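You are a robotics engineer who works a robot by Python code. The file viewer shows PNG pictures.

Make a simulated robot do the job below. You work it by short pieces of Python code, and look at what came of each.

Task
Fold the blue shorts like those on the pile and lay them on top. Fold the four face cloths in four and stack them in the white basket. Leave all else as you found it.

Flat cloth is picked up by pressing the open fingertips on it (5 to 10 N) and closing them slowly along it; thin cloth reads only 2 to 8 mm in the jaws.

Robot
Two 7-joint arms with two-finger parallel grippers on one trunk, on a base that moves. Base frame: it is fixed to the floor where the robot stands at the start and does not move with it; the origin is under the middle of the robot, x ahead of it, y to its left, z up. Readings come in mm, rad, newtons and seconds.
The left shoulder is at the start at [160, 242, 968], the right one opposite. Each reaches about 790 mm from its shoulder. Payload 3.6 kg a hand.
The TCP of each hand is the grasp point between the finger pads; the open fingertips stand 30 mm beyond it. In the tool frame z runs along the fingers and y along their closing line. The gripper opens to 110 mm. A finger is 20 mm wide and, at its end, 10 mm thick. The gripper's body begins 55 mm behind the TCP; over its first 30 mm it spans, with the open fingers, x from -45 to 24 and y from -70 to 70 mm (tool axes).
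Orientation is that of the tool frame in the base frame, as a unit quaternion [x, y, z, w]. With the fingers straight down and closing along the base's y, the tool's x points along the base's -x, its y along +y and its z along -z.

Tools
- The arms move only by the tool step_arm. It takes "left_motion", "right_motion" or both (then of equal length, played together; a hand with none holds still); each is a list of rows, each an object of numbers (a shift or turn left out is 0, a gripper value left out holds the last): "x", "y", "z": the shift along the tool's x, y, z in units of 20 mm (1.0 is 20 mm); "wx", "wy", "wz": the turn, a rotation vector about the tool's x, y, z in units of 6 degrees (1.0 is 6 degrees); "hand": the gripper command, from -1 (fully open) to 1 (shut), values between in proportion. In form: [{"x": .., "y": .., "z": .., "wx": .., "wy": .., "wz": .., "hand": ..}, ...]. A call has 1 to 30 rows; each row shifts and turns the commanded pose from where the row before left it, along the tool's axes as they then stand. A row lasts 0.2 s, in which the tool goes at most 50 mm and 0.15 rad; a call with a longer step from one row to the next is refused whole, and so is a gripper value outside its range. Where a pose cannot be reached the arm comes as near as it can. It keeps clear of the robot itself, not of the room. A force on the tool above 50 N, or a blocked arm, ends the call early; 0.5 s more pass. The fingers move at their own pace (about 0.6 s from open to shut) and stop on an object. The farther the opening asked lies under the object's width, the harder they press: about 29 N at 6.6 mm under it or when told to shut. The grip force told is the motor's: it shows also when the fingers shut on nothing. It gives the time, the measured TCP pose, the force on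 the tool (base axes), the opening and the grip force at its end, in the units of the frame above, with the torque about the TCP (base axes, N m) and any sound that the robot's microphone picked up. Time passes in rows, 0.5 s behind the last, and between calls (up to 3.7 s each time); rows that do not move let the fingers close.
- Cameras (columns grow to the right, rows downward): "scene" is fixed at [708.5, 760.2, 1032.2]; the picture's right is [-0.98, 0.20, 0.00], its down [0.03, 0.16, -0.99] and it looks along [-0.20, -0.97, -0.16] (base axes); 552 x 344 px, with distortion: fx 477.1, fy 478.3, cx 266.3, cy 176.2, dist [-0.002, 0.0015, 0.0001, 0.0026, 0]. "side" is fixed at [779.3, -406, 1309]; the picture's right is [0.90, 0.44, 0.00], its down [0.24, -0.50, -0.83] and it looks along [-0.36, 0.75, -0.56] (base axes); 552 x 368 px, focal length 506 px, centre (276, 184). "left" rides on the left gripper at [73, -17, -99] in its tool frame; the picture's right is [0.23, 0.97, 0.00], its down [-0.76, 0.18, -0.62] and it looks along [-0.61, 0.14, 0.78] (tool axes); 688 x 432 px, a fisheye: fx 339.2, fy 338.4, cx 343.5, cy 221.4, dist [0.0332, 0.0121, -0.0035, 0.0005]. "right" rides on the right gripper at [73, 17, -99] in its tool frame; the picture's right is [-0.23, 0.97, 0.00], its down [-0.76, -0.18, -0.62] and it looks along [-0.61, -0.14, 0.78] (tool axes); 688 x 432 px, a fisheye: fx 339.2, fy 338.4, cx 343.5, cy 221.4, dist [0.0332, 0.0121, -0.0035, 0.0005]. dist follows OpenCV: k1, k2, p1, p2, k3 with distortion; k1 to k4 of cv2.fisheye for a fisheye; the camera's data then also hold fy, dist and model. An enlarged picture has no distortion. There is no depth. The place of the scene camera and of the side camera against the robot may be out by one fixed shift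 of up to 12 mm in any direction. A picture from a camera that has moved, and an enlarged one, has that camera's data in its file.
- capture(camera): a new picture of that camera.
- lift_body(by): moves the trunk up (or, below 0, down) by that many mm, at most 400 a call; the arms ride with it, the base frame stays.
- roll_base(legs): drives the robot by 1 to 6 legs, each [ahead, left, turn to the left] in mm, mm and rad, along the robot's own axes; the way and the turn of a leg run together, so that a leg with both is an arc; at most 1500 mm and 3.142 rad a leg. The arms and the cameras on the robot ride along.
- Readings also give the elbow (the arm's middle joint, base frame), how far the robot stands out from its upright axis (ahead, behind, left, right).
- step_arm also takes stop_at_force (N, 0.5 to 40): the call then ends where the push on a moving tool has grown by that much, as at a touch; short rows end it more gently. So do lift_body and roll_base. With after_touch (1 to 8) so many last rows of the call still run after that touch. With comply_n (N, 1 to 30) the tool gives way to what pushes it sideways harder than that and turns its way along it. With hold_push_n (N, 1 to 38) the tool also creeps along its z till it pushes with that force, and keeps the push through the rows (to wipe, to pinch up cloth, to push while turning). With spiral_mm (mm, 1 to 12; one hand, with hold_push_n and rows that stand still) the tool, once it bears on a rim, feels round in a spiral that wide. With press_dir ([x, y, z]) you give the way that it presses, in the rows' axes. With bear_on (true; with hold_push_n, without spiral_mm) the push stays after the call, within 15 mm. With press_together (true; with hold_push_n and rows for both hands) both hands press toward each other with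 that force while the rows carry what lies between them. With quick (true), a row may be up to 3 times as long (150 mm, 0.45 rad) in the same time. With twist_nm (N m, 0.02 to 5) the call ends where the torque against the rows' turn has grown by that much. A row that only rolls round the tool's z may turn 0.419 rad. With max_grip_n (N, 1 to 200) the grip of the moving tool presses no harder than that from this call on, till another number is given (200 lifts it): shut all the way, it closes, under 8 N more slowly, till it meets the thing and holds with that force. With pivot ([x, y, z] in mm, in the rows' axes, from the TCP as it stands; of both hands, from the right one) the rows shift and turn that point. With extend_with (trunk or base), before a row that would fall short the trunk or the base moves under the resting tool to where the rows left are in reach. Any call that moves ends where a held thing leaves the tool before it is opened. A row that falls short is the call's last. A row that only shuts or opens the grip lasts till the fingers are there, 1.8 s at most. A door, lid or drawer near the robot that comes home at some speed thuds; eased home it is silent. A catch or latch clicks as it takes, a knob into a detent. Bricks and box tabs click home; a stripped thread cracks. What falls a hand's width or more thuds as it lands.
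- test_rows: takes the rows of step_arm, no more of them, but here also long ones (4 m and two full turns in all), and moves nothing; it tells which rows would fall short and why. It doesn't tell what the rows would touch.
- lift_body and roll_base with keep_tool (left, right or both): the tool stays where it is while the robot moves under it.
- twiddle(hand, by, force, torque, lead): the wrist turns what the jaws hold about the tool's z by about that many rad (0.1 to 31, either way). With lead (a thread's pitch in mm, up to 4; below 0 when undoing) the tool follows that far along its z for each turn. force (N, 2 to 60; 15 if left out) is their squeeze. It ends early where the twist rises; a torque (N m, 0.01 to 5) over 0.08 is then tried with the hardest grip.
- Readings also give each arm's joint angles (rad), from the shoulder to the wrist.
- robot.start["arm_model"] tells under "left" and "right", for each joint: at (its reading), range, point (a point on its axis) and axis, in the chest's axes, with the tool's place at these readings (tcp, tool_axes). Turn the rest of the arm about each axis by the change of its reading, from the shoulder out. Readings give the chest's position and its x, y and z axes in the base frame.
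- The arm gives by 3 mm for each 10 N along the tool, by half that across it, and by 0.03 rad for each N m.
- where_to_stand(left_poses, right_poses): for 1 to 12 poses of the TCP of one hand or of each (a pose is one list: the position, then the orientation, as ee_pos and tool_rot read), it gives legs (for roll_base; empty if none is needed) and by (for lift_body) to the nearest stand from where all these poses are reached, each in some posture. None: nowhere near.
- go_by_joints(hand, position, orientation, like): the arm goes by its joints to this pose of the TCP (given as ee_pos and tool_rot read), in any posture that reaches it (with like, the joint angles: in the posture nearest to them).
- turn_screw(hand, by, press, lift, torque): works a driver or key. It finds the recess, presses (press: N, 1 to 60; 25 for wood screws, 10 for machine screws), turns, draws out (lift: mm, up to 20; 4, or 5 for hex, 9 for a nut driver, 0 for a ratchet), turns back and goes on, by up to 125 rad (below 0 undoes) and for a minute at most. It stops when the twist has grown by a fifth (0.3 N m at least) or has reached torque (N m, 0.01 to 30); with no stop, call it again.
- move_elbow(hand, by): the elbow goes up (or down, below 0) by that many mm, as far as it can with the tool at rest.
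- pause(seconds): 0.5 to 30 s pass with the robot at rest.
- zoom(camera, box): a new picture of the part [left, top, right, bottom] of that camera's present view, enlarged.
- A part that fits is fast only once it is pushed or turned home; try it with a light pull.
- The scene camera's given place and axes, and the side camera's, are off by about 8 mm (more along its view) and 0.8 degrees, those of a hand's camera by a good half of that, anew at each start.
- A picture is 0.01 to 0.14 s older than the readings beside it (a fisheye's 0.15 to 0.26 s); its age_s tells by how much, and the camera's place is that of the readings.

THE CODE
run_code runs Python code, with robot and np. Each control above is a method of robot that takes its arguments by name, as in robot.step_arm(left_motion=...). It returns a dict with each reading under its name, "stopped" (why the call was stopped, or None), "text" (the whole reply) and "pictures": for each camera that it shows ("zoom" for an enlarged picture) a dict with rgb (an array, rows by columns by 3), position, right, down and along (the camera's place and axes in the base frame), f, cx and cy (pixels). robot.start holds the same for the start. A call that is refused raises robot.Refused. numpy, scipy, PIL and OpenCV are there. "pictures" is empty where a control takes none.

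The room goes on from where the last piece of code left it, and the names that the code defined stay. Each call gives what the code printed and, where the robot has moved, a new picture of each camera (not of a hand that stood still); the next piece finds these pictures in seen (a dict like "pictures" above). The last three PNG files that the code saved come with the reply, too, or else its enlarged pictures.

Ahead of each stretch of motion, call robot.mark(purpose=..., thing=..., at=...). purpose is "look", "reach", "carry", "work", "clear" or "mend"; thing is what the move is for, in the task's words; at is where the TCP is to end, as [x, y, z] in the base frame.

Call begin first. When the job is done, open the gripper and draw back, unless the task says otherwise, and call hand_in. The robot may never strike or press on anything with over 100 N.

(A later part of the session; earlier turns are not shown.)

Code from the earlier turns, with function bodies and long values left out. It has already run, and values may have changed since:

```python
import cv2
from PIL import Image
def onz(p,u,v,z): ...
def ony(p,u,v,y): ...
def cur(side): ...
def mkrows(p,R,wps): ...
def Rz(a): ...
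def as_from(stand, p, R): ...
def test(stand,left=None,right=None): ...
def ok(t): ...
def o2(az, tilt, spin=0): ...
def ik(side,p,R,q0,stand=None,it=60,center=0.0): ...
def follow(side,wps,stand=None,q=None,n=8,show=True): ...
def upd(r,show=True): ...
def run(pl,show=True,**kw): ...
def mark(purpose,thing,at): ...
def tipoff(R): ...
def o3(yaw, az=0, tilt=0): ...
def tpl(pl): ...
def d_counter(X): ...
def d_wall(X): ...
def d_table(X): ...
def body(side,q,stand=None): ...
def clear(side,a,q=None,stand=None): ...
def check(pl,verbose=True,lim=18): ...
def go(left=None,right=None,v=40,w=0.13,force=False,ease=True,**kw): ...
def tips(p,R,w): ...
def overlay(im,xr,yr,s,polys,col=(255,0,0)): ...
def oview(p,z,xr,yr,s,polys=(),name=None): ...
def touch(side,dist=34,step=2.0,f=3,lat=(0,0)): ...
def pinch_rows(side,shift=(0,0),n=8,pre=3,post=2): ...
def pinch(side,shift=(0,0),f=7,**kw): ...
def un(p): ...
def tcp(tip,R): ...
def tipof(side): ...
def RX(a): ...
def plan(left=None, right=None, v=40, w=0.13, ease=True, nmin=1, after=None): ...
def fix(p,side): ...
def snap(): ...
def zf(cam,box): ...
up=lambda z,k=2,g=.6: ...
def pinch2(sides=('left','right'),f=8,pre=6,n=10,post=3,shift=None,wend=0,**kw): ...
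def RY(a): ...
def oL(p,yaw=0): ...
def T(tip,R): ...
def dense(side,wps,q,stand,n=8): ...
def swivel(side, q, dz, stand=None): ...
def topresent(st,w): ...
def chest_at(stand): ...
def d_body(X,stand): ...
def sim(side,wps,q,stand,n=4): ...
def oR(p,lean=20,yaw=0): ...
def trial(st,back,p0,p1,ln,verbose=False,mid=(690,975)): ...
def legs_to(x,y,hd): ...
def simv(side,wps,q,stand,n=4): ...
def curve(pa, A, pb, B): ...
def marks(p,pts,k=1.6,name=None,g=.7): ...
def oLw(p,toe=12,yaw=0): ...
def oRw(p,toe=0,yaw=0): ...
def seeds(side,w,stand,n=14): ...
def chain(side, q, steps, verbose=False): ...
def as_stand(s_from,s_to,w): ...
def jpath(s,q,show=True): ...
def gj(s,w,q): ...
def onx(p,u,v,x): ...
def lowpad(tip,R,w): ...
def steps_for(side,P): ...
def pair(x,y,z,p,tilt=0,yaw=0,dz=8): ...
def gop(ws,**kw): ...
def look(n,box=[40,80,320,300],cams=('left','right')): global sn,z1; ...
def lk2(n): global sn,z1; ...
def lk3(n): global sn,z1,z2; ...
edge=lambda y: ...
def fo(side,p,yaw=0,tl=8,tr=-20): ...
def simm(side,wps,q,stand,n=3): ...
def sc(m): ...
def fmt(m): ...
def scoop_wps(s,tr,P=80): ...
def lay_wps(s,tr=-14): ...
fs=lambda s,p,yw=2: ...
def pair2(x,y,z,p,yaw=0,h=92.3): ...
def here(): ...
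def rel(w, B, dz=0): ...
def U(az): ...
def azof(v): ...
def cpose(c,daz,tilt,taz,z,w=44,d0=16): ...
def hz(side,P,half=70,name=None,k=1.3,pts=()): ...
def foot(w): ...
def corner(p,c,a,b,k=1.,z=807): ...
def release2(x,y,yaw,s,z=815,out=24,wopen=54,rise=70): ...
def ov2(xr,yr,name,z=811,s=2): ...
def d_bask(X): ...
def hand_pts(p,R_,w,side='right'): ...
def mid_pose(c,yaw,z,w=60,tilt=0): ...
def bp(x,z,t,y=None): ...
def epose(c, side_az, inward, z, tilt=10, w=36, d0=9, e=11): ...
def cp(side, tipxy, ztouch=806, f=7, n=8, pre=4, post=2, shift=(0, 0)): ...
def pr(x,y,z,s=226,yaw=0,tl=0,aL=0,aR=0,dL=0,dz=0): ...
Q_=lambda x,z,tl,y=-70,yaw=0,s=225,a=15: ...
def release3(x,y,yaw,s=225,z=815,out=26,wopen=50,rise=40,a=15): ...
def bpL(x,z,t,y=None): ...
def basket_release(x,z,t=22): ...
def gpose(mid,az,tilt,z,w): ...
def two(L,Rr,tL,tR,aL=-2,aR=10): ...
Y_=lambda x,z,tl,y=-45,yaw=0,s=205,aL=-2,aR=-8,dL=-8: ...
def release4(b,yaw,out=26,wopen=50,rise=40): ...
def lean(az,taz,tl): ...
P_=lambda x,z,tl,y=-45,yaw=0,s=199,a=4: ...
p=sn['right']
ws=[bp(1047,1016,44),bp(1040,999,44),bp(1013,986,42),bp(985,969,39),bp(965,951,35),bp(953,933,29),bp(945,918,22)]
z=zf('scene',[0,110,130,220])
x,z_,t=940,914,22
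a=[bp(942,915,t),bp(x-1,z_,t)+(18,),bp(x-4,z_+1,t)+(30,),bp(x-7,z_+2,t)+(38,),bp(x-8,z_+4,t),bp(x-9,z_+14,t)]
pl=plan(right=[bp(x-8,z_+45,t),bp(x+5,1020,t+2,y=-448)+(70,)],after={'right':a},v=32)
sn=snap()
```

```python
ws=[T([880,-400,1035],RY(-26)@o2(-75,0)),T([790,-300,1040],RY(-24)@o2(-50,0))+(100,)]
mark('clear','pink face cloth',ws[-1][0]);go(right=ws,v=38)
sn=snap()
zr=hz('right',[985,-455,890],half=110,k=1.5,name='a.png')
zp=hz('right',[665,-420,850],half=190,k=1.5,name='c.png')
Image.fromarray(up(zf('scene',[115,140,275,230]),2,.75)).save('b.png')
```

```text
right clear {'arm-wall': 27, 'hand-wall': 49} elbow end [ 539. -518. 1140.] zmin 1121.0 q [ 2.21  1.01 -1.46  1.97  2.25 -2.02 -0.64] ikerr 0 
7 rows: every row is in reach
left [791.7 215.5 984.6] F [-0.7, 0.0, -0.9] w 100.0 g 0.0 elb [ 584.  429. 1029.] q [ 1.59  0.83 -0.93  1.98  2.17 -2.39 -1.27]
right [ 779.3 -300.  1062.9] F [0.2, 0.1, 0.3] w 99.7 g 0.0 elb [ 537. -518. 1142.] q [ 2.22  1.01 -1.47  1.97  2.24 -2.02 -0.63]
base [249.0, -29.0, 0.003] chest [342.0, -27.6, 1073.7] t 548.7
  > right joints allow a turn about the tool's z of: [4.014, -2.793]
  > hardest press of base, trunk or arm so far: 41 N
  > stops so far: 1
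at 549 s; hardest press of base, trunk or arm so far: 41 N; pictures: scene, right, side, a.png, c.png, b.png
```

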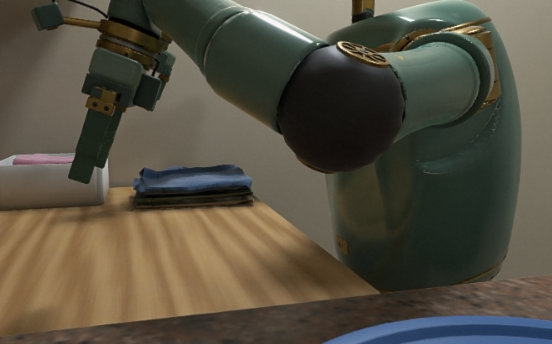

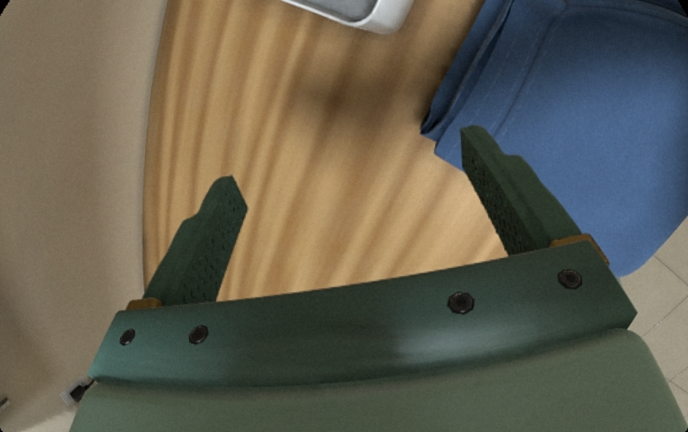

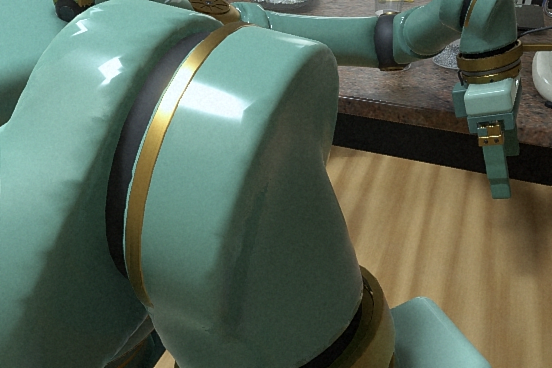

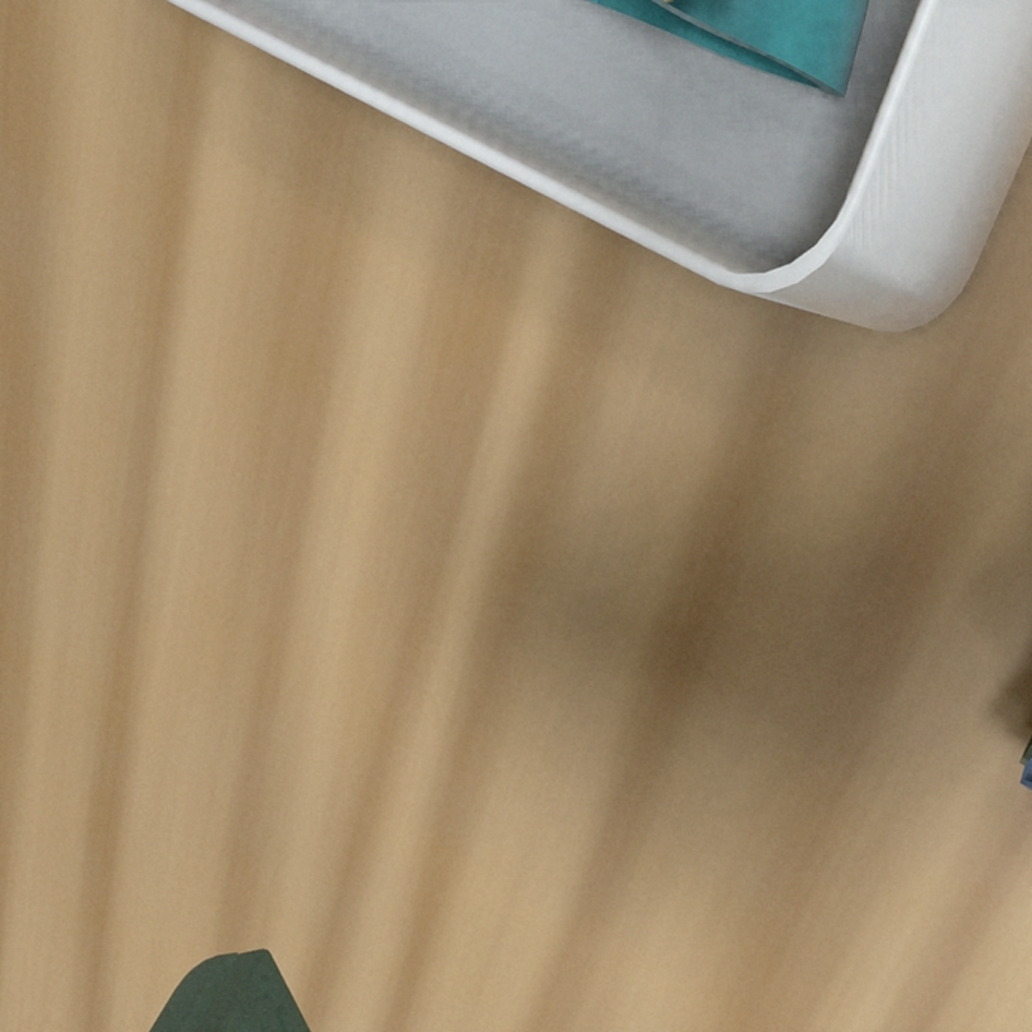

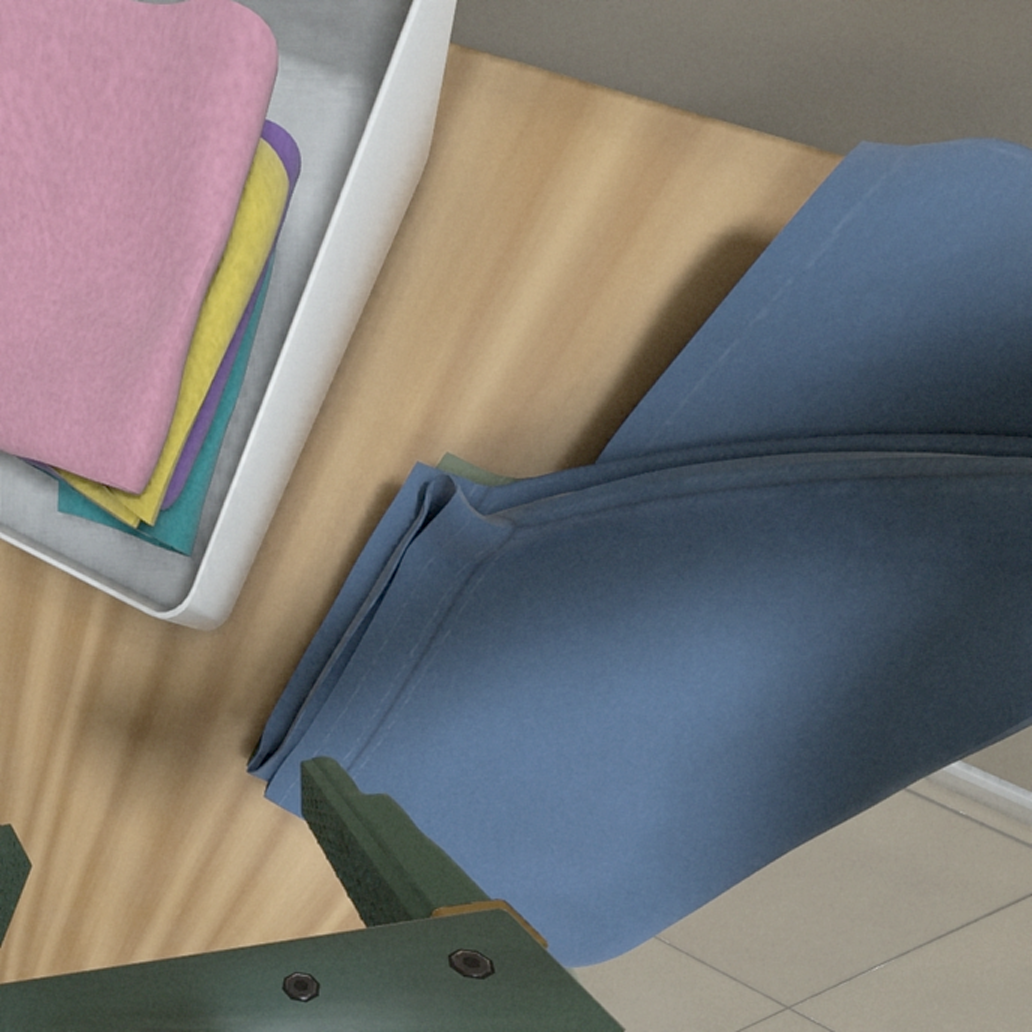

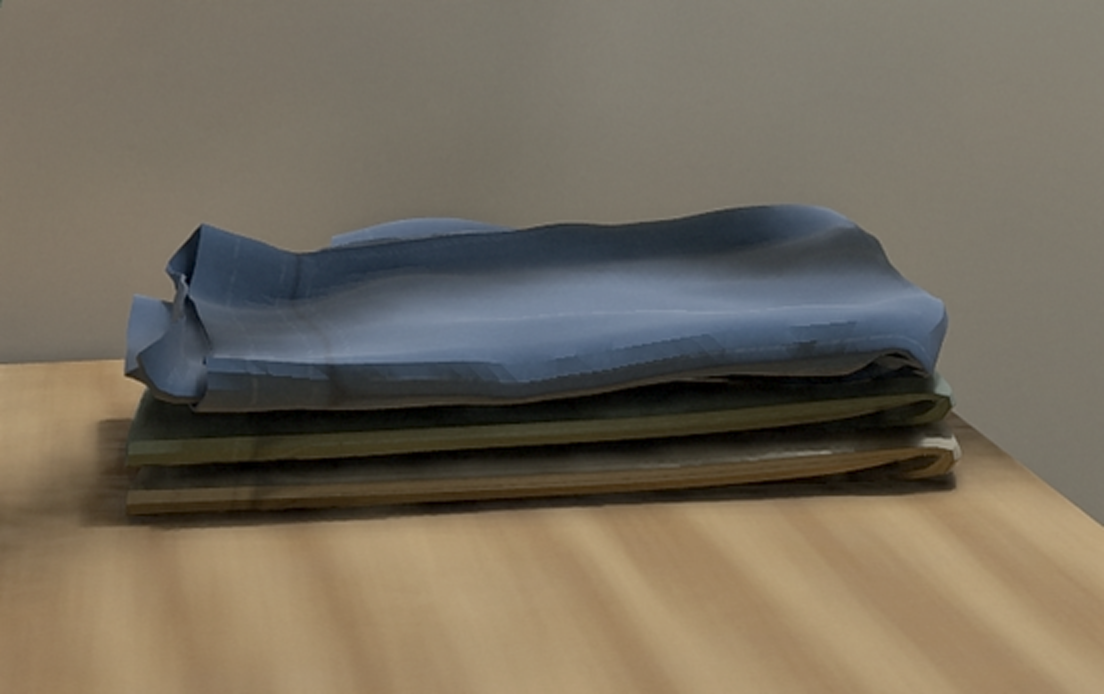

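```python
zp=zf('right',[400,0,688,280])
a=oview(zp,850,(460,860),(-660,-220),1.6)
b=oview(robot.start['pictures']['right'],830,(460,860),(-660,-220),1.6)
Image.fromarray(np.hstack([a,b])).save('a.png')
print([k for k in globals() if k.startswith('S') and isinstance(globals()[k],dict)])
ims=[]
for k in ['S','S1','S2','S3','S4','S5','S6','S7','S8','S9','S10','S11','S12','S13','S14','S15','S16','S17','S18','S19']:
    d=globals().get(k)
    if isinstance(d,dict) and 'right' in d and isinstance(d['right'],dict):
        im=oview(d['right'],835,(460,860),(-660,-220),.6);cv2.putText(im,k,(100,30),0,.7,(255,0,0),2);ims.append(im)
while len(ims)%5: ims.append(ims[0]*0)
Image.fromarray(np.vstack([np.hstack(ims[i:i+5]) for i in range(0,len(ims),5)])).save('b.png')
```

```text
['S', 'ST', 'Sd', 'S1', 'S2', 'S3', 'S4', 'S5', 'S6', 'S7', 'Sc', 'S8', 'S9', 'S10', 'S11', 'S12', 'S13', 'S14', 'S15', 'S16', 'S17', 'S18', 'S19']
at 549 s; hardest press of base, trunk or arm so far: 41 N; pictures: a.png, b.png
```

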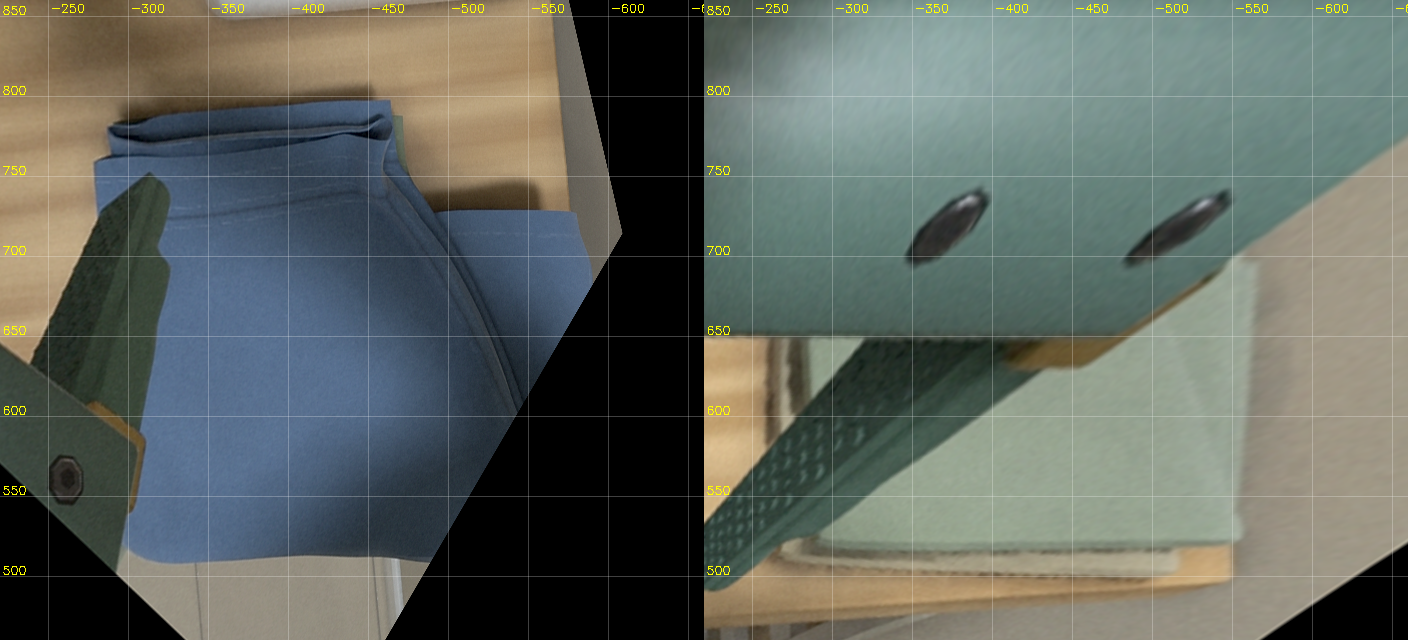

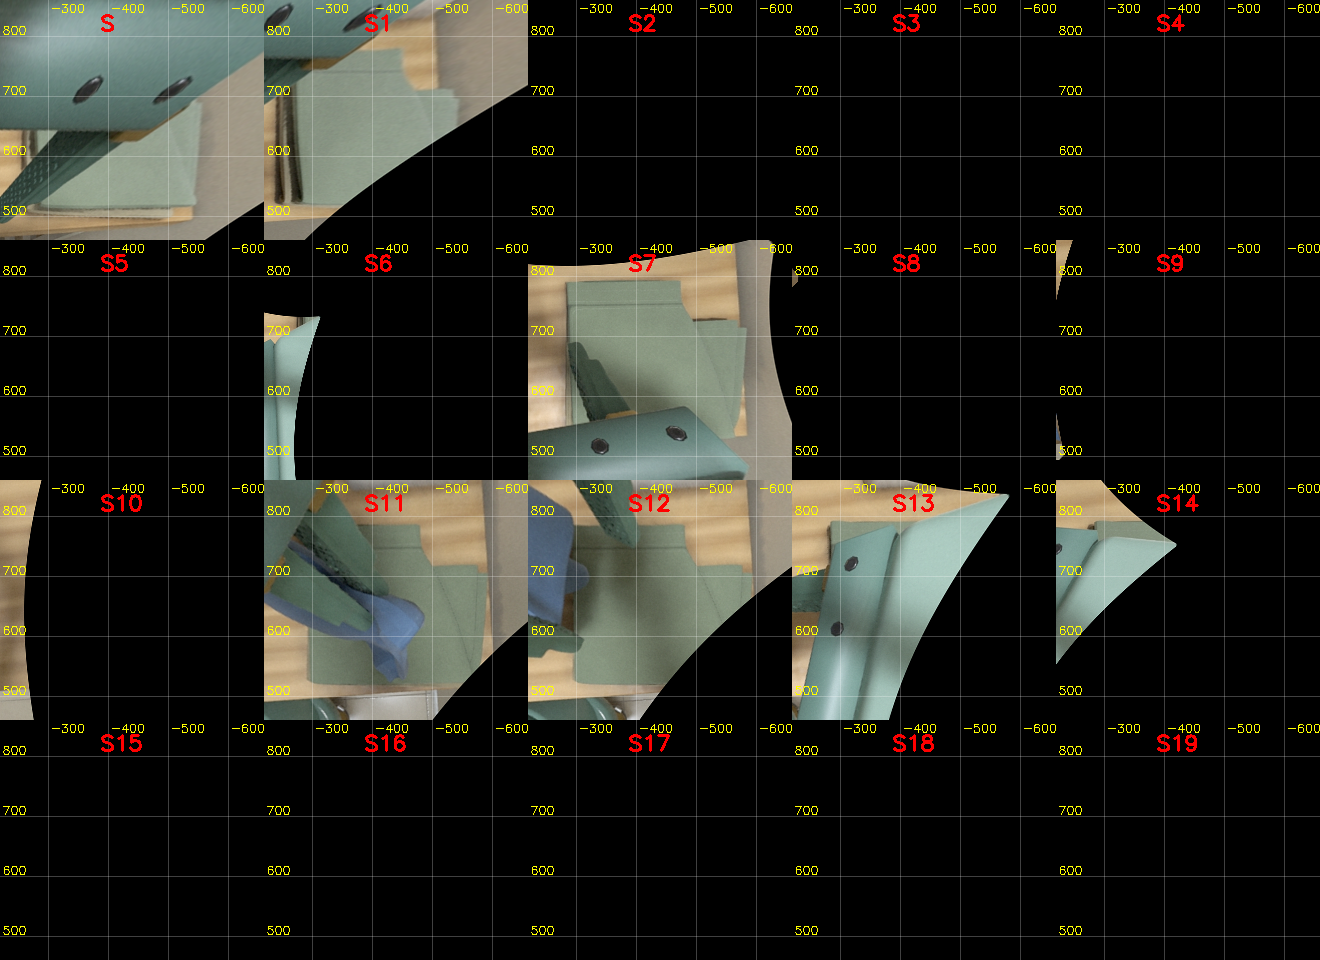

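Request:
hand_in()

```text
Handed in.
```

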